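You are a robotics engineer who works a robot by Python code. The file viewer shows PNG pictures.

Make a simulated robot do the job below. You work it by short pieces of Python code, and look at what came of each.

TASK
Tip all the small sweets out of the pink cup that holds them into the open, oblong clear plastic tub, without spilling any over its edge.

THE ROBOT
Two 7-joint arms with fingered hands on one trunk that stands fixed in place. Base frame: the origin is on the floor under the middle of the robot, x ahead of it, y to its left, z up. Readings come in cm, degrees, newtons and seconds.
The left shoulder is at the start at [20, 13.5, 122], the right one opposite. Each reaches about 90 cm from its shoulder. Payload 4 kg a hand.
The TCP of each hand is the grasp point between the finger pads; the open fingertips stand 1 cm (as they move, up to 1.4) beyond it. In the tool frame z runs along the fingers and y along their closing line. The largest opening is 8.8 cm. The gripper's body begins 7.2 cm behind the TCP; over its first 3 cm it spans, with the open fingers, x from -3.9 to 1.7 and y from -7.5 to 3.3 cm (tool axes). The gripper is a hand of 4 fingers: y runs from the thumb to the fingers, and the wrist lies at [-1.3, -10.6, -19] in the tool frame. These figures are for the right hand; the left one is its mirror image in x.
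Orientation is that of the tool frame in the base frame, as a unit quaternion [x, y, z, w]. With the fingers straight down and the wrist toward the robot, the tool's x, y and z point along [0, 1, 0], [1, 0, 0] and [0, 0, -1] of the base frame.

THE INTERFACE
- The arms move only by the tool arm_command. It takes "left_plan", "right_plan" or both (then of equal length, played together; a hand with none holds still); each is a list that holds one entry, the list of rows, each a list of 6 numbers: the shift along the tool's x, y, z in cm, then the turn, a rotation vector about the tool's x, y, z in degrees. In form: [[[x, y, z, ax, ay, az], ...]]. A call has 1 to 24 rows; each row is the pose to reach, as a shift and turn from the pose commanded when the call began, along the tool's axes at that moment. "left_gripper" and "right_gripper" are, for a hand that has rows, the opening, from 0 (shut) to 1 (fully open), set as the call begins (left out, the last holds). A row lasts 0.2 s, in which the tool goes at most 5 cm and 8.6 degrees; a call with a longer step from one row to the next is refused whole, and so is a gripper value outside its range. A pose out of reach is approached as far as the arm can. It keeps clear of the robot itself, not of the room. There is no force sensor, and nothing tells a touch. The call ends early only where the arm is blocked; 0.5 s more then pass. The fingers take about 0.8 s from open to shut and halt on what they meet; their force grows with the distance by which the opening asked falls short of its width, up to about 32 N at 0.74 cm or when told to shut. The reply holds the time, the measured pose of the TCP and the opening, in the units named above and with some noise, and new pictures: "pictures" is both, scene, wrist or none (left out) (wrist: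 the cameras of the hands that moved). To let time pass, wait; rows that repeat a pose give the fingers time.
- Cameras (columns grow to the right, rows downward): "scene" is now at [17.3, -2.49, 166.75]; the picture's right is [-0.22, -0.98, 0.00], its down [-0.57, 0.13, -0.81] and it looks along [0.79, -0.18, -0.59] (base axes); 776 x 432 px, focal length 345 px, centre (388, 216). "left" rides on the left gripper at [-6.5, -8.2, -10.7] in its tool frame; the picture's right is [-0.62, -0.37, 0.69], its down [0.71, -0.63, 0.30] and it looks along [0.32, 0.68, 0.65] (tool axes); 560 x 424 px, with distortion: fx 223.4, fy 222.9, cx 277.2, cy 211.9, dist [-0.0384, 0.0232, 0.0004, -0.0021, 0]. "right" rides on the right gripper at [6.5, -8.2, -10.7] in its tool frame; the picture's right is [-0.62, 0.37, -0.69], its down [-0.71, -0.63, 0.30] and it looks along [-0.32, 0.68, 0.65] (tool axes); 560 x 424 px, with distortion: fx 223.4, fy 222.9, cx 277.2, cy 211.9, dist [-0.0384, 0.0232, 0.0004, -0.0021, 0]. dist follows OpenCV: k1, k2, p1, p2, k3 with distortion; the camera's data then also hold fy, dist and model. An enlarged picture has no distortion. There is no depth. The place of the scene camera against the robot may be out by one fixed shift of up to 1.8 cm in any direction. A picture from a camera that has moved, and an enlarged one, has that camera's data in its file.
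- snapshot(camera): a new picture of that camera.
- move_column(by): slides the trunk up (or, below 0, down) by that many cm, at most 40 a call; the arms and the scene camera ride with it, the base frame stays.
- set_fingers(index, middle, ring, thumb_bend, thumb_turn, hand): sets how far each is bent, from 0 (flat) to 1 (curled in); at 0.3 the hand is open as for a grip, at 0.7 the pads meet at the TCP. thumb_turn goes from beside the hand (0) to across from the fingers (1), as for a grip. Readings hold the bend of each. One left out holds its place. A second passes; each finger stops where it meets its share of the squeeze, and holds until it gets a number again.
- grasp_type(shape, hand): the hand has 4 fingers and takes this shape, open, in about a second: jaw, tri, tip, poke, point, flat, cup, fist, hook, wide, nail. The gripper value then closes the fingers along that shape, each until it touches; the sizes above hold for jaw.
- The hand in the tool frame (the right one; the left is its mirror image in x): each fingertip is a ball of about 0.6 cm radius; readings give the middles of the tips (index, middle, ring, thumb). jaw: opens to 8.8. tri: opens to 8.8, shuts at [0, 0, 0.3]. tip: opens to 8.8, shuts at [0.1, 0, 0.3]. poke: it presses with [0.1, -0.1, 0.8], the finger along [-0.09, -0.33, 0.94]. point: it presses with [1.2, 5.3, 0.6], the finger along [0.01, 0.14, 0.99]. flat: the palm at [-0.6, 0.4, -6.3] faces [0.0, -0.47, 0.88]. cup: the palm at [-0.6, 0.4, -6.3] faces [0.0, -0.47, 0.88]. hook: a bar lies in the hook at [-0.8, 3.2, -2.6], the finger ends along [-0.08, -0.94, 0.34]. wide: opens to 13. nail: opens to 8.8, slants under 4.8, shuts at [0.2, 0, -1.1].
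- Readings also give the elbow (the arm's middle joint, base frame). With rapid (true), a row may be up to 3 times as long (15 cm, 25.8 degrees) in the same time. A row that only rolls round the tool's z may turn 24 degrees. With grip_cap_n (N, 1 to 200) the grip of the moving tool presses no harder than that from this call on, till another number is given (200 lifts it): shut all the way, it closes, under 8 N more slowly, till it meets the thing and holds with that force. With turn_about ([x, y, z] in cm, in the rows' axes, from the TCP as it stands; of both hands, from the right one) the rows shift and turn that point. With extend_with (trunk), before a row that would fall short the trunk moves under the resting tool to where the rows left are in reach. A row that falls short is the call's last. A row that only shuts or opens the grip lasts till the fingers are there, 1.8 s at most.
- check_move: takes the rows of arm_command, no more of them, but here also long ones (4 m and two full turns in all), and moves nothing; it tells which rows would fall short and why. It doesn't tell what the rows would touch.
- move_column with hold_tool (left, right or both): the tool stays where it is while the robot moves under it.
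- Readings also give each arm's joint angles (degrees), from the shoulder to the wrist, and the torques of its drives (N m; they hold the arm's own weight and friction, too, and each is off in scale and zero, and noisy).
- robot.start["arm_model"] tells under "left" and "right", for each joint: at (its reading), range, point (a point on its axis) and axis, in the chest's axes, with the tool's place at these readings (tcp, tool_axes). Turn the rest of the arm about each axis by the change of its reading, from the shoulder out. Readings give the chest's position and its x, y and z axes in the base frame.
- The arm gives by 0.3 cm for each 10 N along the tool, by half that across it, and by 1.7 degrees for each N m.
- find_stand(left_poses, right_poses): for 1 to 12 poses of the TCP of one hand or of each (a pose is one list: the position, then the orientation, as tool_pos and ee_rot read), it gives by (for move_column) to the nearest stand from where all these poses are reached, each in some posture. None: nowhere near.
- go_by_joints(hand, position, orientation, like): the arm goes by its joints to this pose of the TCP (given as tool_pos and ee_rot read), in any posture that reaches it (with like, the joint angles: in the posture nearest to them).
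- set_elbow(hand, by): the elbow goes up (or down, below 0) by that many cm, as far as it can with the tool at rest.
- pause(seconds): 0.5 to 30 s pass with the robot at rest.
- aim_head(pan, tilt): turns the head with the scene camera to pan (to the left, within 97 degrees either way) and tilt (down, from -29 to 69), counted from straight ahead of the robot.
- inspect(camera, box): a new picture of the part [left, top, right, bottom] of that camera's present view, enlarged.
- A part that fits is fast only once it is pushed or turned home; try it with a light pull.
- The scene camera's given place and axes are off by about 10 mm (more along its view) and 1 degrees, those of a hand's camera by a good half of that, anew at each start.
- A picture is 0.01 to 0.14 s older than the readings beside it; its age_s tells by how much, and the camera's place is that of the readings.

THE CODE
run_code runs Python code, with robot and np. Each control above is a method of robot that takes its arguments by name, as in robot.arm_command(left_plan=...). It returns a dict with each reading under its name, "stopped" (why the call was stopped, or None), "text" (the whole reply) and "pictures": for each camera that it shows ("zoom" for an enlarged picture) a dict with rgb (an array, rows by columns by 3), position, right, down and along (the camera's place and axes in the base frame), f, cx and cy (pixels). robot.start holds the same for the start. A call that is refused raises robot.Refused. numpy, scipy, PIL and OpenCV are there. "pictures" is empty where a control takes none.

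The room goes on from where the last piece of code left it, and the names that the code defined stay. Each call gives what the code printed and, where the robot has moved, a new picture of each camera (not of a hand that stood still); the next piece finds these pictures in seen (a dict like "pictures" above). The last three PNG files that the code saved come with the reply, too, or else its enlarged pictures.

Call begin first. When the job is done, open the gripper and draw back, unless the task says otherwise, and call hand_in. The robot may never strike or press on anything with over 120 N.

Request:
begin()

```text
The code runs in /workdir/runs/start0.
time: 0.0
left_tool_pos: [53.55, 14.89, 122.97]
left_ee_rot: [0.707, 0.707, -0.001, 0.0]
left_gripper_width: 8.73
left_shape: jaw
left_bend: [0.3, 0.3, 0.3, 0.3, 0.97]
left_fingertips: [[-0.48, 4.85, 0.23], [0.95, 5.08, 0.28], [2.21, 5.04, -0.04], [0.04, -5.04, 0.08]]
left_joint angles: [-3.2, -14.0, -8.3, 140.0, 4.5, 17.0, -9.4]
left_joint torques: [-0.06, -3.33, -0.1, -5.79, 0.0, -0.51, 0.01]
left_elbow: [15.06, 14.28, 158.06]
right_tool_pos: [44.8, -27.94, 128.4]
right_ee_rot: [0.707, 0.707, 0.0, -0.001]
right_gripper_width: 8.79
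right_shape: jaw
right_bend: [0.3, 0.3, 0.3, 0.3, 0.97]
right_fingertips: [[0.44, 4.96, 0.15], [-0.9, 4.95, 0.27], [-2.3, 4.98, 0.0], [0.03, -4.92, 0.18]]
right_joint angles: [21.2, -23.1, -19.2, 135.1, 24.7, 40.4, -56.0]
right_joint torques: [0.13, -0.93, 0.76, -6.13, 0.26, -0.22, 0.03]
right_elbow: [9.38, -10.61, 156.5]
trunk travel left (down, up): [-67.5, 9.5]
chest position: [20.16, -0.1, 122.0]
chest axes: [[1.0, -0.0002, -0.0009], [0.0002, 1.0, 0.0], [0.0009, 0.0, 1.0]]
head pan, tilt: [-12.5, 36.0]
at 0 s; pictures: scene, right, left
```

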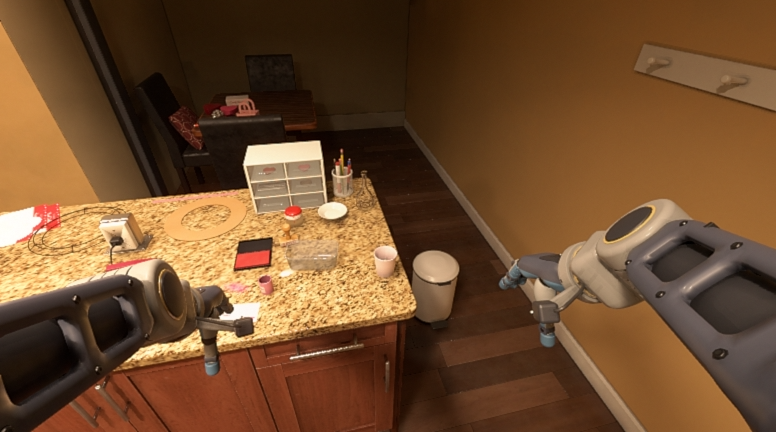

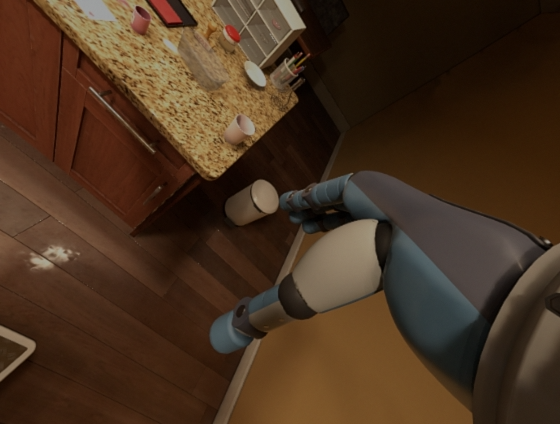

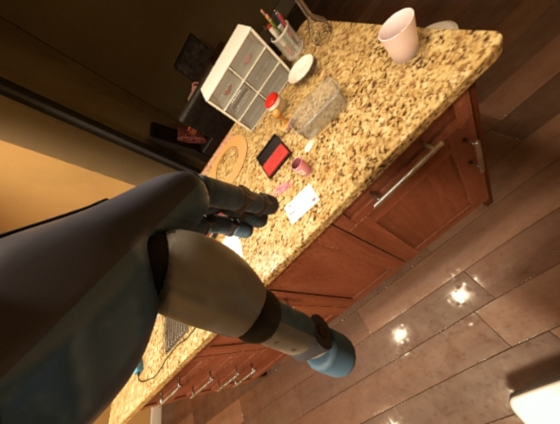

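```python
print(robot.start.keys())
print(robot.start['arm_model'])
for c,p in robot.start['pictures'].items():
    print(c,{k:v for k,v in p.items() if k!='rgb'})
from PIL import Image
r=robot.inspect(camera='scene',box=[220,190,430,320]); Image.fromarray(r['pictures']['zoom']['rgb']).save('a.png')
print({k:v for k,v in r['pictures']['zoom'].items() if k!='rgb'}, r['pictures']['zoom']['rgb'].shape)
r=robot.inspect(camera='scene',box=[350,235,420,290]); Image.fromarray(r['pictures']['zoom']['rgb']).save('b.png')
r=robot.inspect(camera='scene',box=[245,230,350,305]); Image.fromarray(r['pictures']['zoom']['rgb']).save('c.png')
```

```text
dict_keys(['stopped', 'text', 'time', 'left_tool_pos', 'left_ee_rot', 'left_gripper_width', 'left_shape', 'left_bend', 'left_fingertips', 'left_joint angles', 'left_joint torques', 'left_elbow', 'right_tool_pos', 'right_ee_rot', 'right_gripper_width', 'right_shape', 'right_bend', 'right_fingertips', 'right_joint angles', 'right_joint torques', 'right_elbow', 'trunk travel left (down, up)', 'chest position', 'chest axes', 'head pan, tilt', 'pictures', 'arm_model'])
{'left': {'at': [-3.2, -14.01, -8.33, 140.03, 4.53, 17.05, -9.44], 'range': [[-124.0, 124.0], [-84.0, 118.0], [-147.0, 147.0], [2.0, 147.0], [-164.0, 164.0], [-115.0, 115.0], [-172.0, 172.0]], 'point': [[-0.09, 13.5, -14.96], [-0.11, 13.5, 0.04], [-2.73, 13.65, 10.53], [-5.27, 14.33, 35.89], [5.14, 15.11, 32.86], [22.67, 16.16, 20.06], [26.89, 16.16, 14.47]], 'axis': [[-0.0009, 0.0, 1.0], [0.0559, 0.9984, 0.0], [0.2426, -0.0136, -0.97], [-0.085, 0.9958, -0.0352], [-0.8067, -0.0481, 0.5889], [-0.1309, 0.9865, -0.0988], [-0.6024, 0.0, 0.7982]], 'slides': [False, False, False, False, False, False, False], 'tcp': [33.28, 14.9, 1.09], 'tool_axes': [[0.0, 1.0, 0.0], [1.0, 0.0, 0.0007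], [0.0007, 0.0, -1.0]]}, 'right': {'at': [21.19, -23.1, -19.24, 135.12, 24.72, 40.41, -56.03], 'range': [[-124.0, 124.0], [-84.0, 118.0], [-147.0, 147.0], [2.0, 147.0], [-164.0, 164.0], [-115.0, 115.0], [-172.0, 172.0]], 'point': [[-0.09, -13.5, -14.95], [-0.11, -13.5, 0.05], [-4.07, -11.96, 9.99], [-10.77, -10.68, 34.56], [-2.28, -17.45, 33.95], [13.96, -29.16, 25.48], [18.17, -29.17, 19.89]], 'axis': [[0.0009, 0.0, -1.0], [0.3615, 0.9324, 0.0003], [-0.3666, 0.1419, 0.9195], [0.6238, 0.7707, 0.1298], [0.7469, -0.5388, -0.3896], [0.6629, 0.558, 0.4992], [0.6021, -0.0011, -0.7984]], 'slides': [False, False, False, False, False, False, False], 'tcp': [24.56, -27.92, 6.5], 'tool_axes': [[0.0015, 1.0, -0.0003], [1.0, -0.0015, 0.0004], [0.0004, -0.0003, -1.0]]}}
scene {'position': array([ 17.3 ,  -2.49, 166.75]), 'right': array([-2.171e-01, -9.762e-01,  2.000e-04]), 'down': array([-0.5741,  0.1275, -0.8088]), 'along': array([ 0.7895, -0.1757, -0.5881]), 'f': 344.8, 'cx': 388.0, 'cy': 216.0, 'age_s': 0.034}
right {'position': array([ 36.69, -21.42, 139.07]), 'right': array([ 0.3678, -0.6204,  0.6927]), 'down': array([-0.631 , -0.7136, -0.3042]), 'along': array([ 0.6831, -0.3252, -0.654 ]), 'f': 223.4, 'cx': 277.2, 'cy': 211.9, 'fy': 222.9, 'dist': array([-0.0384,  0.0232,  0.0004, -0.0021,  0.    ]), 'model': 'radial', 'age_s': 0.027}
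left {'position': array([ 45.38,   8.51, 133.58]), 'right': array([-0.3688, -0.6201, -0.6924]), 'down': array([-0.6301,  0.7145, -0.3042]), 'along': array([ 0.6833,  0.3241, -0.6543]), 'f': 223.4, 'cx': 277.2, 'cy': 211.9, 'fy': 222.9, 'dist': array([-0.0384,  0.0232,  0.0004, -0.0021,  0.    ]), 'model': 'radial', 'age_s': 0.024}
{'position': array([ 17.3 ,  -2.49, 166.75]), 'right': array([-2.171e-01, -9.762e-01,  2.000e-04]), 'down': array([-0.5741,  0.1275, -0.8088]), 'along': array([ 0.7895, -0.1757, -0.5881]), 'f': 1145.8, 'cx': 597.4, 'cy': 86.4, 'age_s': 0.034} (432, 776, 3)
at 0 s; pictures: a.png, b.png, c.png
```

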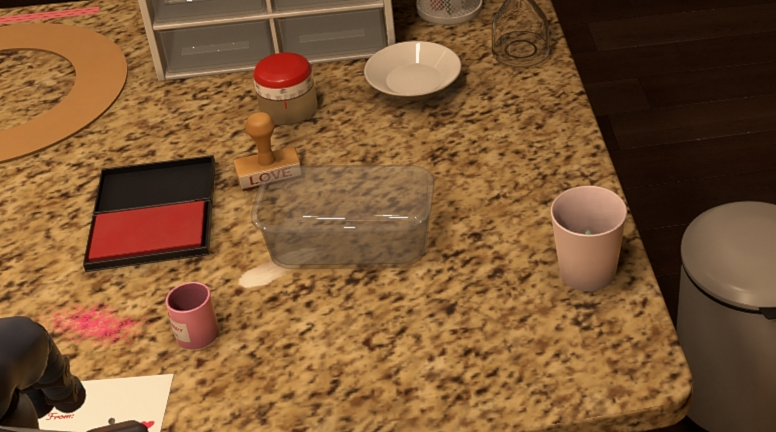

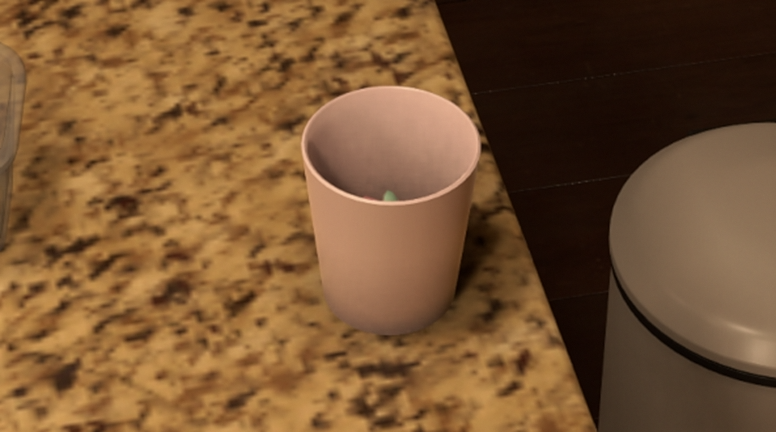

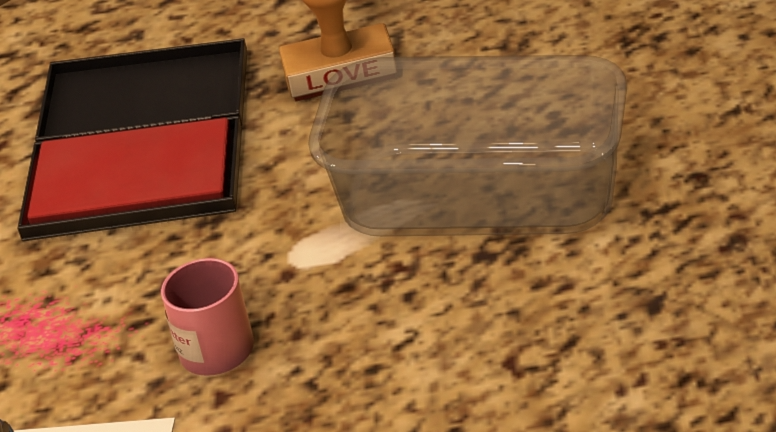

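```python
import cv2, json
from scipy.spatial.transform import Rotation as R
np.set_printoptions(precision=2,suppress=True)
def ray(p,u,v):
    if 'dist' in p and p['dist'] is not None:
        K=np.array([[p['f'],0,p['cx']],[0,p.get('fy',p['f']),p['cy']],[0,0,1.]])
        x,y=cv2.undistortPoints(np.array([[[u,v]]],float),K,np.array(p['dist']))[0,0]
    else:
        x=(u-p['cx'])/p['f'];y=(v-p['cy'])/p['f']
    d=p['along']+x*p['right']+y*p['down']
    return np.array(p['position']),d/np.linalg.norm(d)
def onz(p,u,v,z):
    o,d=ray(p,u,v); return o+d*(z-o[2])/d[2]
def tri(*obs):
    A=np.zeros((3,3));b=np.zeros(3);rs=[]
    for p,u,v in obs:
        o,d=ray(p,u,v);M=np.eye(3)-np.outer(d,d);A+=M;b+=M@o;rs.append((o,M))
    X=np.linalg.solve(A,b)
    return X,[round(float(np.linalg.norm(M@(X-o))),2) for o,M in rs]
def proj(p,X):
    X=np.atleast_2d(X)-p['position']
    c=np.c_[X@p['right'],X@p['down'],X@p['along']]
    x=c[:,0]/c[:,2];y=c[:,1]/c[:,2]
    if 'dist' in p and p['dist'] is not None:
        k1,k2,p1,p2,k3=p['dist'];r2=x*x+y*y;s=1+k1*r2+k2*r2*r2
        x,y=x*s+2*p1*x*y+p2*(r2+2*x*x),y*s+p1*(r2+2*y*y)+2*p2*x*y
    return np.c_[x*p['f']+p['cx'],y*p.get('fy',p['f'])+p['cy']]
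def zoom(cam,box,name=None):
    p=robot.inspect(camera=cam,box=box)['pictures']['zoom']
    if name: Image.fromarray(p['rgb']).save(name)
    return p
zs=zoom('scene',[270,215,430,325],'a.png')
zl=zoom('left',[270,0,510,180],'b.png')
zr=zoom('right',[150,20,310,190],'c.png')
```

```text
at 0 s; pictures: a.png, b.png, c.png
```

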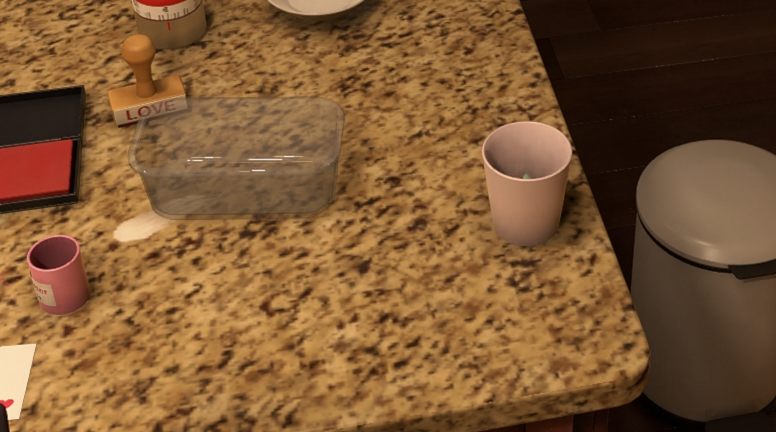

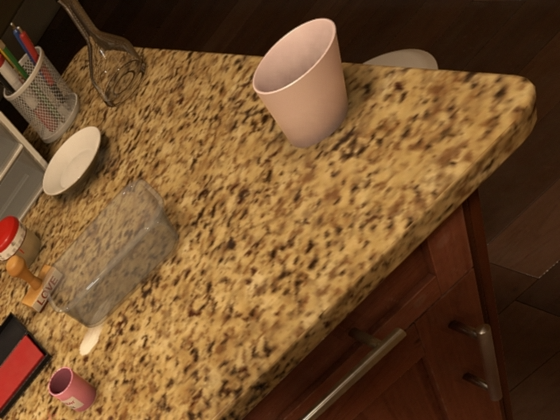

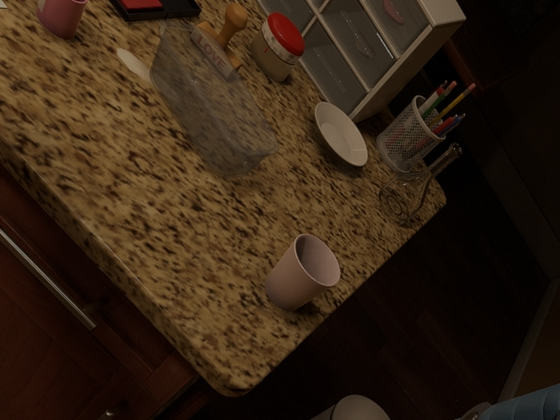

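```python
print('cup rim',tri((zs,527,151),(zl,294,56),(zr,318,260)))
print('cup rim sl',tri((zs,527,151),(zl,294,56)))
print('cup rim sr',tri((zs,527,151),(zr,318,260)))
print('cup rim lr',tri((zl,294,56),(zr,318,260)))
print('blot',tri((zs,141,227),(zl,90,340),(zr,131,62)))
print('blot',tri((zl,90,340),(zr,131,62)))
print('stamp knob',tri((zs,138,49),(zl,16,266),(zr,236,15)))
print('glitter',tri((zs,55,252),(zl,61,381)))
for z in (90,91,92):
    print(z,'cup base front',onz(zs,526,245,z),'corner',onz(zs,645,365,z),onz(zs,380,425,z),onz(zs,520,0,z))
    print('  tub bottom',onz(zs,155,215,z),onz(zs,328,212,z))
```

```text
cup rim (array([ 89.46, -18.29, 100.48]), [0.75, 0.12, 0.73])
cup rim sl (array([ 87.57, -17.34, 101.7 ]), [0.1, 0.1])
cup rim sr (array([ 90.52, -18.32,  99.66]), [0.72, 0.72])
cup rim lr (array([ 90.11, -18.72, 100.31]), [0.32, 0.32])
blot (array([95.48, 10.2 , 93.06]), [0.89, 0.42, 0.57])
blot (array([95.48,  9.77, 93.36]), [0.22, 0.22])
stamp knob (array([109.56,   9.45,  99.22]), [0.96, 0.48, 0.63])
glitter (array([ 82.7 ,  14.08, 103.24]), [0.3, 0.3])
90 cup base front [ 89.54 -17.68  90.  ] corner [ 76.42 -23.44  90.  ] [75.45 -4.57 90.  ] [121.32 -23.93  90.  ]
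  tub bottom [99.1  10.37 90.  ] [96.46 -3.06 90.  ]
91 cup base front [ 88.6  -17.49  91.  ] corner [ 75.65 -23.17  91.  ] [74.69 -4.54 91.  ] [119.97 -23.65  91.  ]
  tub bottom [98.04 10.21 91.  ] [95.43 -3.05 91.  ]
92 cup base front [ 87.66 -17.29  92.  ] corner [ 74.88 -22.9   92.  ] [73.94 -4.51 92.  ] [118.61 -23.38  92.  ]
  tub bottom [96.97 10.04 92.  ] [94.4  -3.04 92.  ]
at 0 s; pictures: none, as the robot has not moved
```

```python
S=dict(robot.start)
def upd(r):
    for k,v in r.items():
        if k not in('pictures',): S[k]=v
    if r.get('stopped'): print('STOPPED',r['stopped'])
    return r
def pose(h): return np.array(S[h+'_tool_pos'],float),R.from_quat(S[h+'_ee_rot'])
CMD={h:pose(h) for h in('left','right')}
def rows_for(h,poses):
    p0,R0=CMD[h]
    return [list(map(float,np.r_[R0.inv().apply(p-p0),(R0.inv()*Rr).as_rotvec(degrees=True)])) for p,Rr in poses]
def play(h,poses,pictures='none',**kw):
    r=None
    for i in range(0,len(poses),24):
        ch=poses[i:i+24]
        r=upd(robot.arm_command(**{h+'_plan':[rows_for(h,ch)]},pictures=pictures if i+24>=len(poses) else 'none',**kw))
        p,Rm=pose(h)
        e=np.linalg.norm(p-ch[-1][0]);a=np.degrees((Rm.inv()*ch[-1][1]).magnitude())
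        if r.get('stopped') or e>1.0 or a>4:
            print('short!',e,a,r['text'][:600]);CMD[h]=pose(h);return r
        CMD[h]=ch[-1]
    return r
def line(a,b,cm=3,deg=6,ease=True):
    (p0,R0),(p1,R1)=a,b
    p1=np.array(p1,float)
    rv=(R0.inv()*R1).as_rotvec()
    k=1.5 if ease else 1
    n=max(1,int(np.ceil(k*max(np.linalg.norm(p1-p0)/cm,np.degrees(np.linalg.norm(rv))/deg))))
    out=[]
    for i in range(1,n+1):
        t=i/n
        if ease:t=t*t*(3-2*t)
        out.append((p0+(p1-p0)*t,R0*R.from_rotvec(rv*t)))
    return out
def goto(h,p,Rm=None,cm=4,deg=7,**kw):
    if Rm is None:Rm=CMD[h][1]
    r=play(h,line(CMD[h],(p,Rm),cm,deg),**kw); st(h); return r
def st(h):
    p,Rm=pose(h)
    print(h,p,'err',p-CMD[h][0],(Rm*CMD[h][1].inv()).as_rotvec(degrees=True),'w',S[h+'_gripper_width'],'q',S[h+'_joint angles'],'elbow',S[h+'_elbow'],'chest',S['chest position'])
def side(psi,th):
    psi,th=np.radians([psi,th])
    z0=np.array([np.cos(psi),np.sin(psi),0]);x0=np.array([0,0,1.]);y=np.cross(z0,x0)
    z=z0*np.cos(th)-x0*np.sin(th);x=x0*np.cos(th)+z0*np.sin(th)
    return R.from_matrix(np.c_[x,y,z])
VIEWS=[]
def snap(cam,name=None):
    r=upd(robot.snapshot(camera=cam));p=r['pictures'][cam]
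    p=dict(p);p['cam']=cam
    if cam!='scene':p['tool']=pose(cam)
    VIEWS.append(p)
    if name:Image.fromarray(p['rgb']).save(name)
    return p
snap('right');snap('left');snap('scene')
goto('right',[65,-25,124]);snap('right')
goto('right',[82,-22,120]);v=snap('right')
print(proj(v,[[90,-18,100]]))
```

```text
right [ 64.8  -24.98 124.01] err [-0.2   0.02  0.01] [0. 0. 0.] w 8.79 q [10.9, 6.3, -10.3, 116.8, 32.6, 25.4, -46.4] elbow [27.26, -15.74, 157.29] chest [20.19, -0.1, 122.0]
right [ 81.87 -22.06 120.05] err [-0.13 -0.06  0.05] [0. 0. 0.] w 8.79 q [2.8, 32.1, -11.8, 86.0, 27.4, 28.4, -31.1] elbow [42.29, -15.47, 150.77] chest [20.27, 0.08, 122.05]
[[181.36 216.64]]
at 5 s; pictures: scene, right
```

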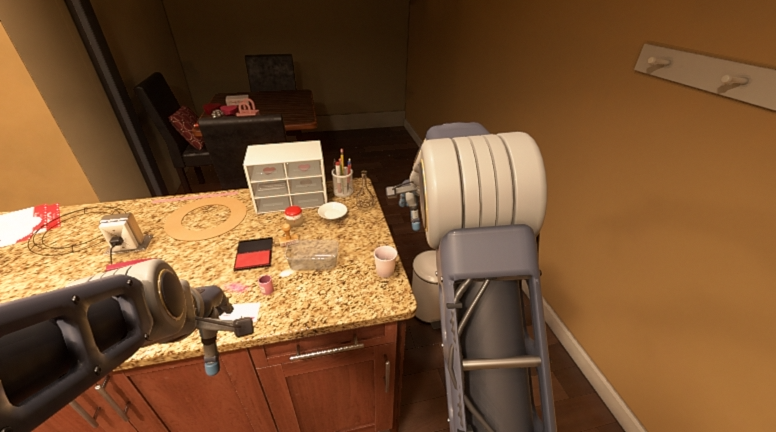

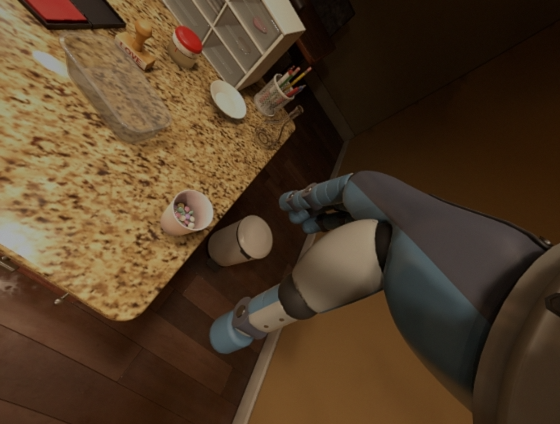

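```python
def zat(cam,X,half,name=None):
    p=VIEWS[-1] if VIEWS[-1]['cam']==cam else snap(cam)
    u,v=proj(p,[X])[0];H,W=p['rgb'].shape[:2]
    hw=half;hh=half*H/W
    u=np.clip(u,hw,W-hw);v=np.clip(v,hh,H-hh)
    z=zoom(cam,[int(u-hw),int(v-hh),int(u+hw),int(v+hh)],name);z=dict(z);z['cam']=cam
    if cam!='scene':z['tool']=pose(cam)
    return z
Z={}
Z['cup1']=zat('right',[89,-18,98],50)
goto('right',[92,-23,115]);v=snap('right')
Z['cup2']=zat('right',[89,-18,98],60,'a.png')
goto('right',[90,-8,116]);v=snap('right')
Z['tub1']=zat('right',[99,3,96],90,'b.png')
Z['cup3']=zat('right',[89,-18,98],60,'c.png')
```

```text
right [ 91.81 -23.15 114.98] err [-0.19 -0.15 -0.02] [0. 0. 0.] w 8.79 q [4.1, 52.5, -12.9, 57.5, 26.5, 36.3, -25.3] elbow [50.54, -16.74, 141.17] chest [20.28, 0.07, 122.05]
right [ 89.76  -8.08 116.1 ] err [-0.24 -0.08  0.1 ] [-0.08 -0.08  0.  ] w 8.79 q [-14.6, 47.3, -20.0, 67.3, 21.7, 31.2, -9.3] elbow [48.19, -7.23, 143.93] chest [20.28, 0.09, 122.05]
at 8 s; pictures: scene, right, a.png, b.png, c.png
```

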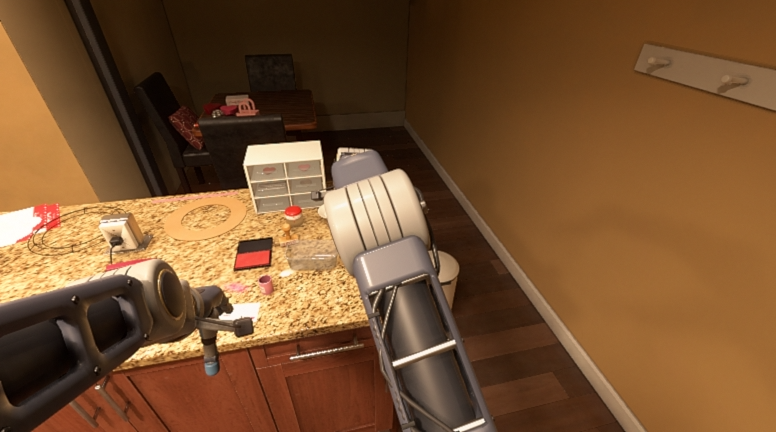

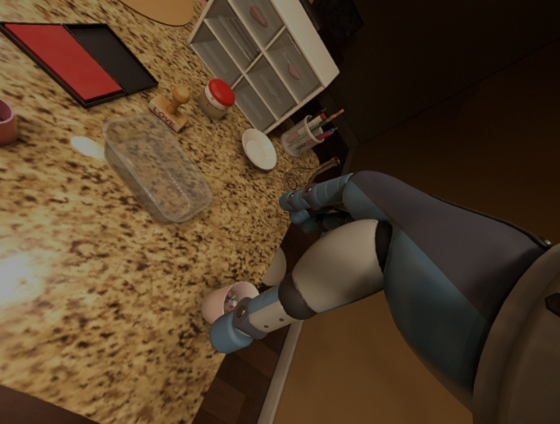

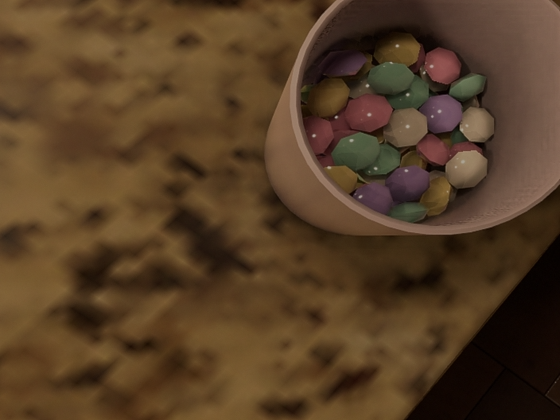

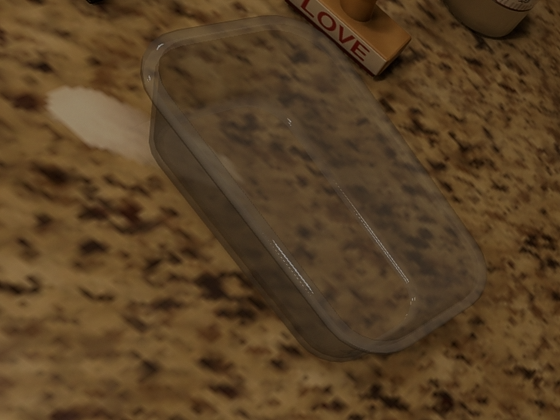

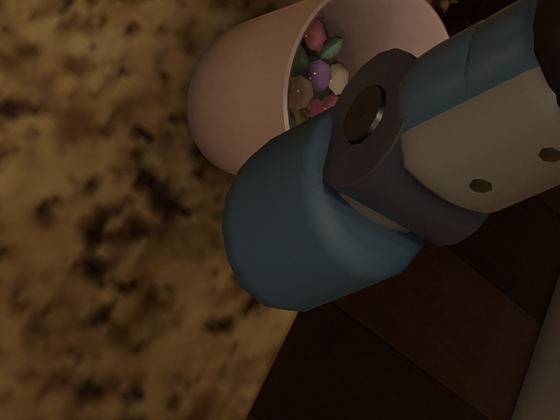

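```python
Rdown=R.from_matrix(np.c_[[0,1,0],[1,0,0],[0,0,-1]])
goto('right',[93,-3,118],R.from_euler('z',35,degrees=True)*Rdown);v=snap('right')
Z['tub2']=zat('right',[99,3,96],90,'a.png')
goto('right',[86,-14,116],R.from_euler('z',50,degrees=True)*R.from_euler('y',-15,degrees=True)*Rdown);v=snap('right','b.png')
Z['tub3']=zat('right',[99,3,96],90)
goto('right',[84,-26,114],side(37,55));v=snap('right')
Z['cup4']=zat('right',[90,-18,98],70,'c.png')
```

```text
right [ 93.02  -3.13 118.13] err [ 0.02 -0.13  0.13] [-0.26  0.    0.08] w 8.79 q [-2.7, 58.7, 0.7, 38.4, 22.6, 52.7, -41.1] elbow [52.99, -12.05, 137.54] chest [20.29, 0.08, 122.05]
right [ 85.87 -14.13 116.01] err [-0.13 -0.13  0.01] [-0.05  0.09  0.03] w 8.79 q [26.5, 48.9, 24.6, 72.5, 41.7, 43.0, -90.6] elbow [47.17, -25.43, 143.18] chest [20.28, 0.07, 122.07]
right [ 83.92 -26.15 114.07] err [-0.08 -0.15  0.07] [ 0.07 -0.17 -0.22] w 8.79 q [56.1, 58.2, 68.7, 99.6, 66.2, -42.8, -50.1] elbow [40.68, -37.4, 139.59] chest [20.26, 0.05, 122.01]
at 16 s; pictures: scene, right, a.png, b.png, c.png
```

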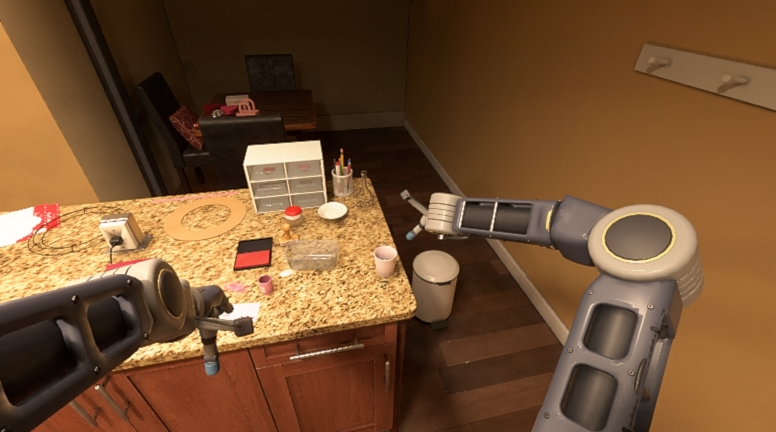

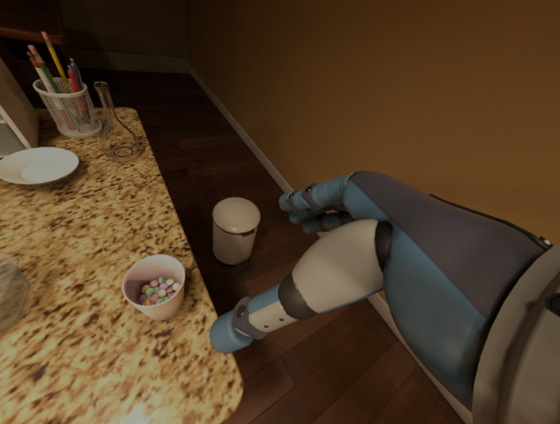

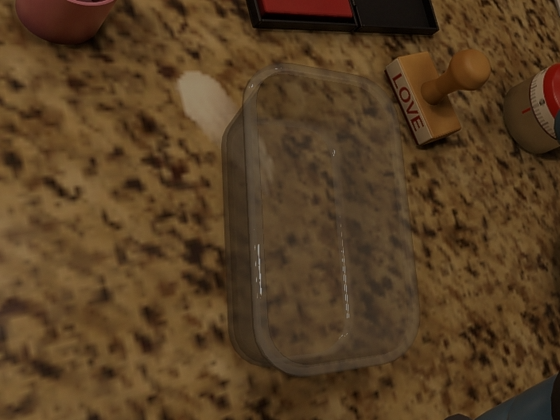

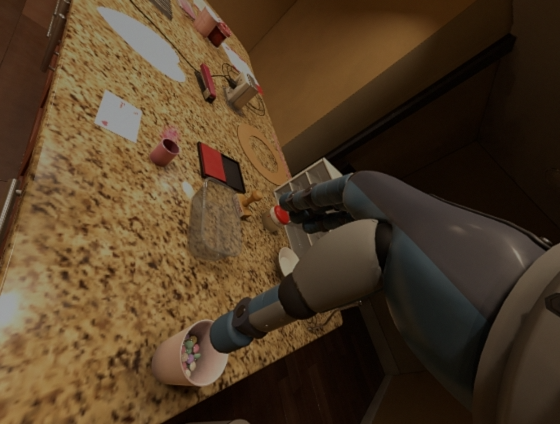

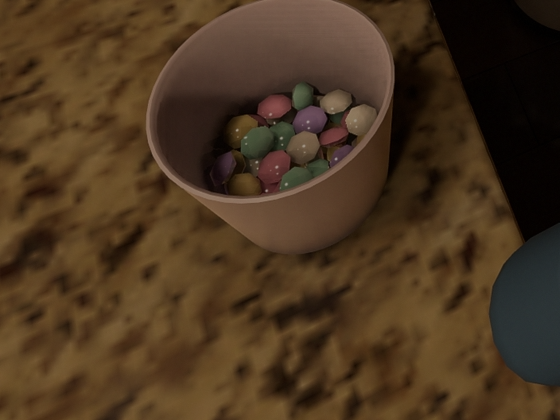

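```python
from scipy.optimize import least_squares
X0,X1,Y0,Y1,RES=72,116,-26,24,0.1
gx,gy=np.meshgrid(np.arange(Y1,Y0,-RES),np.arange(X1,X0,-RES))  # columns: y down, rows: x down
def ortho(p,z):
    P=np.c_[gy.ravel(),gx.ravel(),np.full(gx.size,z)]
    uv=proj(p,P).astype(np.float32)
    dep=(P-p['position'])@p['along']; rr=np.linalg.norm(P-p['position'],axis=1)
    uv[dep<0.45*rr]=-1
    return cv2.remap(p['rgb'],uv[:,0].reshape(gx.shape),uv[:,1].reshape(gx.shape),cv2.INTER_CUBIC)
def o2w(c,r,z): return np.array([X1-r*RES,Y1-c*RES,z])
zs['cam']='scene';zl['cam']='left';zr['cam']='right'
AV=[v for v in VIEWS if v['cam']=='right'][2:]+[zs,zl,zr,Z['tub1'],Z['tub2'],Z['tub3']]
def nrm(im):
    g=cv2.cvtColor(im,cv2.COLOR_RGB2GRAY).astype(np.float32)
    g=np.log(g+8)
    return cv2.GaussianBlur(g,(0,0),1.5)-cv2.GaussianBlur(g,(0,0),8)
def matches(AV,z,srch=25,thr=0.72):
    O=[ortho(p,z) for p in AV];N=[nrm(o) for o in O];M=[]
    for i in range(len(AV)):
        for j in range(i+1,len(AV)):
            for r in range(50,gx.shape[0]-50,35):
                for c in range(50,gx.shape[1]-50,35):
                    h=20
                    if O[i][r-h:r+h+1,c-h:c+h+1].max(2).min()==0: continue
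                    T=N[i][r-h:r+h+1,c-h:c+h+1]
                    if T.std()<0.04: continue
                    W=N[j][r-h-srch:r+h+1+srch,c-h-srch:c+h+1+srch]
                    C=cv2.matchTemplate(W,T,cv2.TM_CCOEFF_NORMED)
                    _,m,_,(a,b)=cv2.minMaxLoc(C)
                    if m<thr or a in(0,2*srch) or b in (0,2*srch):continue
                    da=0.5*(C[b,a-1]-C[b,a+1])/(C[b,a-1]-2*m+C[b,a+1]);db=0.5*(C[b-1,a]-C[b+1,a])/(C[b-1,a]-2*m+C[b+1,a])
                    r2,c2=r+b+db-srch,c+a+da-srch
                    if O[j][int(r2)-h:int(r2)+h+1,int(c2)-h:int(c2)+h+1].max(2).min()==0: continue
                    M.append((i,j,o2w(c,r,z),o2w(c2,r2,z)))
    return O,M
O,M=matches(AV,92.5)
print(len(M))
def frame(p): return np.c_[p['right'],p['down'],p['along']]
def fix(p,cal=None):
    cal=CAL if cal is None else cal
    c=cal[p['cam']];F=frame(p);q=dict(p)
    q['position']=p['position']+F@c[:3];F2=F@R.from_rotvec(c[3:],degrees=True).as_matrix()
    q['right'],q['down'],q['along']=F2.T
    return q
I=np.array([m[0] for m in M]);J=np.array([m[1] for m in M])
DA=np.array([frame(AV[m[0]]).T@(m[2]-AV[m[0]]['position']) for m in M]);DB=np.array([frame(AV[m[1]]).T@(m[3]-AV[m[1]]['position']) for m in M])
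def res(x):
    cal={'right':x[1:7],'left':x[7:13],'scene':x[13:19]}
    Q=[fix(p,cal) for p in AV];P=np.array([q['position'] for q in Q]);F=np.array([frame(q) for q in Q])
    def bp(I,D):
        d=np.einsum('nij,nj->ni',F[I],D);return P[I]+d*((x[0]-P[I][:,2])/d[:,2])[:,None]
    e=(bp(I,DA)-bp(J,DB))[:,:2].ravel()/0.15
    return np.r_[e,x[1:]/0.6*3]
s=least_squares(res,np.r_[92.5,np.zeros(18)],loss='soft_l1')
print(s.x, np.median(np.abs(s.fun))*0.15, np.median(np.abs(res(np.r_[92.5,np.zeros(18)])))*0.15)
print(np.bincount(np.r_[I,J]))
HZ=s.x[0];CAL={'right':s.x[1:7],'left':s.x[7:13],'scene':s.x[13:19]}
O=[ortho(fix(p),HZ) for p in AV]
Image.fromarray(np.vstack([np.hstack(O[0:3]),np.hstack(O[3:6])])).save('a.png')
```

```text
2262
[90.89  0.13  0.06  0.37 -0.08  0.28 -0.17 -0.34 -0.5   1.34 -0.23 -0.21
 -0.39 -0.83 -0.45  0.65  0.69  0.66 -0.47] 0.046800379879172745 0.6141508609679406
[452 277 492 449 525 173 287 571 554 203 243 298]
at 16 s; pictures: a.png
```

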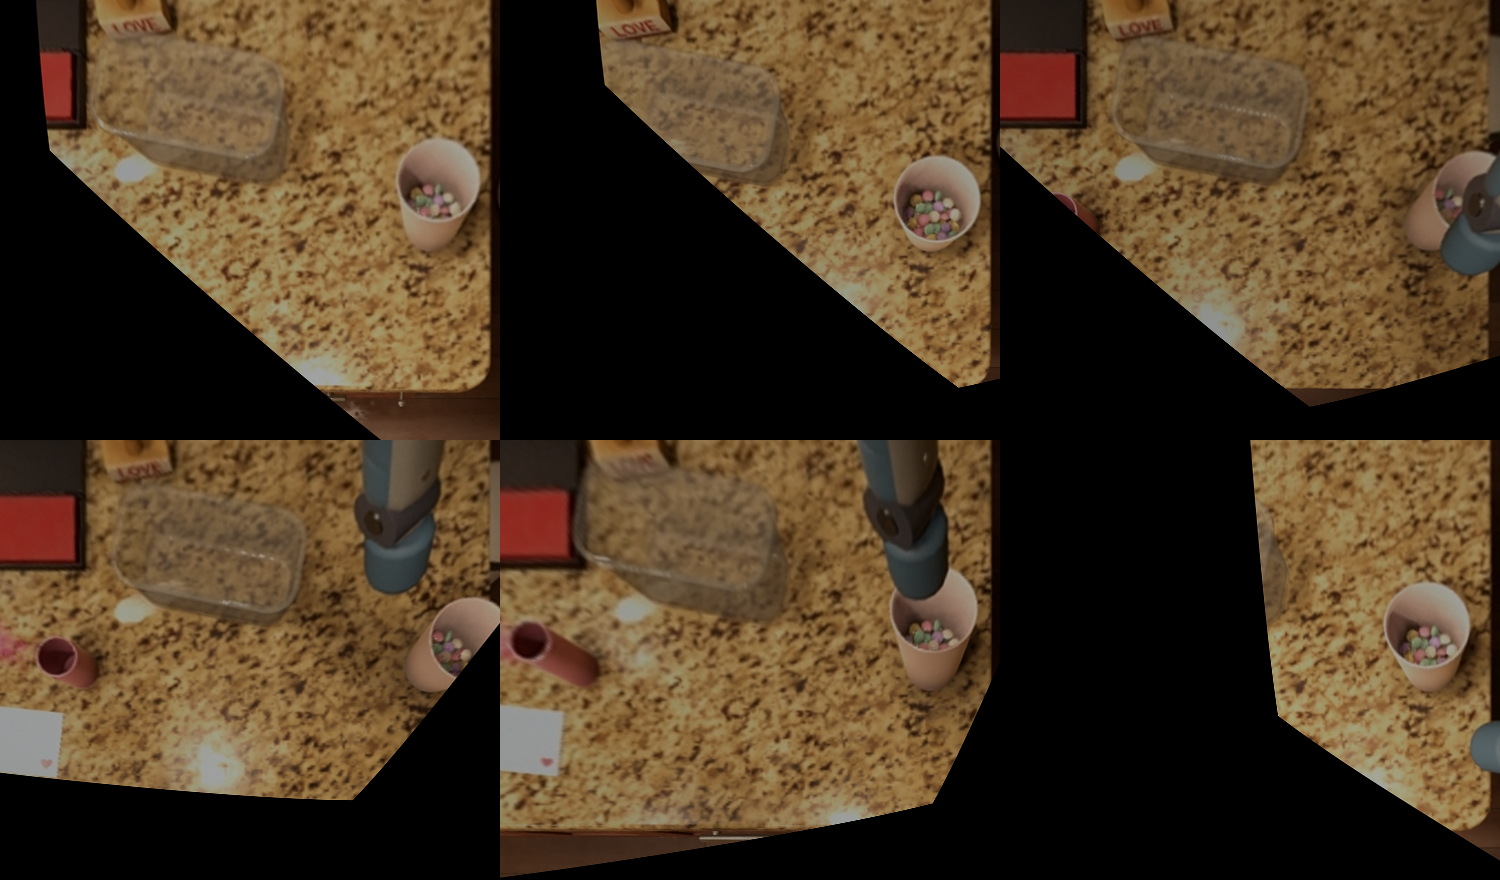

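```python
obs=[(Z['cup4'],[(148,120),(163,72),(200,27),(385,40),(395,80),(385,115),(355,155),(300,190),(240,203),(195,193),(160,160)]),
(Z['cup2'],[(291,90),(300,50),(330,5),(297,135),(320,182),(370,220),(430,235),(490,229),(555,190)]),
(zs,[(483,152),(527,122),(572,153),(527,181)])]
def rr(x):
    return np.array([np.linalg.norm(onz(fix(p),u,v,x[2])[:2]-x[:2])-x[3] for p,L in obs for u,v in L])
s=least_squares(rr,[92,-19,99,3.5]);print(s.x,np.abs(s.fun).max());CUP=s.x
ob2=[(Z['cup4'],[(270,250),(298,254),(335,243),(370,215)]),(Z['cup2'],[(265,160),(277,198),(310,226)]),(zs,[(526,245),(500,236),(552,236)]),(Z['cup3'],[(188,105),(200,145),(197,62)])]
print([round(np.linalg.norm(onz(fix(p),u,v,HZ+0.2)[:2]-CUP[:2]),2) for p,L in ob2 for u,v in L])
def rrect(x,n=200):
    cx,cy,z,a,b,r,t=x
    P=[]
    for k,(sx,sy) in enumerate([(1,1),(-1,1),(-1,-1),(1,-1)]):
        for an in np.linspace(k*90,k*90+90,12):
            P.append([sx*(a-r)+r*np.cos(np.radians(an)),sy*(b-r)+r*np.sin(np.radians(an))])
    P=np.array(P+P[:1]);c,s_=np.cos(np.radians(t)),np.sin(np.radians(t))
    return np.c_[cx+c*P[:,0]-s_*P[:,1],cy+s_*P[:,0]+c*P[:,1],np.full(len(P),z)]
def sdf(P,x):
    cx,cy,z,a,b,r,t=x;c,s_=np.cos(np.radians(t)),np.sin(np.radians(t))
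    d=np.atleast_2d(P)[:,:2]-[cx,cy];q=np.abs(np.c_[c*d[:,0]+s_*d[:,1],-s_*d[:,0]+c*d[:,1]])-[a-r,b-r]
    return np.linalg.norm(np.maximum(q,0),axis=1)+np.minimum(q.max(1),0)-r
ob3=[(Z['tub1'],[(141,70),(155,38),(210,24),(280,15),(325,32),(400,130),(470,235),(487,275),(470,305),(420,338),(375,353),(335,335),(150,98)]),
(Z['tub2'],[(243,100),(252,78),(283,63),(330,70),(380,82),(398,110),(410,220),(419,320),(405,355),(350,370),(295,375),(265,360),(253,320),(248,200)]),
(zs,[(130,155),(155,103),(240,96),(325,97),(345,115),(338,155)])]
def r3(x): return np.concatenate([sdf(np.array([onz(fix(p),u,v,x[2]) for u,v in L]),x) for p,L in ob3])
s=least_squares(r3,[102,3,96,5,8,2,-12]);print(s.x,np.abs(s.fun).max());TUB=s.x
def circ(c,r,n=40):
    t=np.linspace(0,2*np.pi,n);return np.c_[c[0]+r*np.cos(t),c[1]+r*np.sin(t),np.full(n,c[2])]
def over(p,curves,gain=1.5):
    im=np.clip(p['rgb'].astype(float)*gain,0,255).astype(np.uint8).copy();q=fix(p)
    for c in curves: cv2.polylines(im,[np.round(proj(q,c)*8).astype(np.int32)],False,(0,255,0),1,cv2.LINE_AA,3)
    return im
cs=[circ(CUP[:3],CUP[3]),circ([CUP[0],CUP[1],HZ],2.6),rrect(TUB),rrect(TUB*[1,1,0,1,1,1,1]+[0,0,HZ,-1,-1,0,0])]
Image.fromarray(np.vstack([np.hstack([over(p,cs) for p in L]) for L in([Z['cup4'],Z['cup1'],zl],[Z['tub1'],Z['tub2'],Z['tub3']])])).save('a.png')
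Image.fromarray(over(zs,cs,1)).save('b.png')
```

```text
[ 93.42 -19.13  98.44   3.37] 0.08451081521049808
[np.float64(2.68), np.float64(2.71), np.float64(2.67), np.float64(2.65), np.float64(2.57), np.float64(2.62), np.float64(2.63), np.float64(2.63), np.float64(2.67), np.float64(2.57), np.float64(2.62), np.float64(2.46), np.float64(2.74)]
[101.82   2.18  96.89   4.58   8.07   2.59 -11.65] 0.23211147130966214
at 16 s; pictures: a.png, b.png
```

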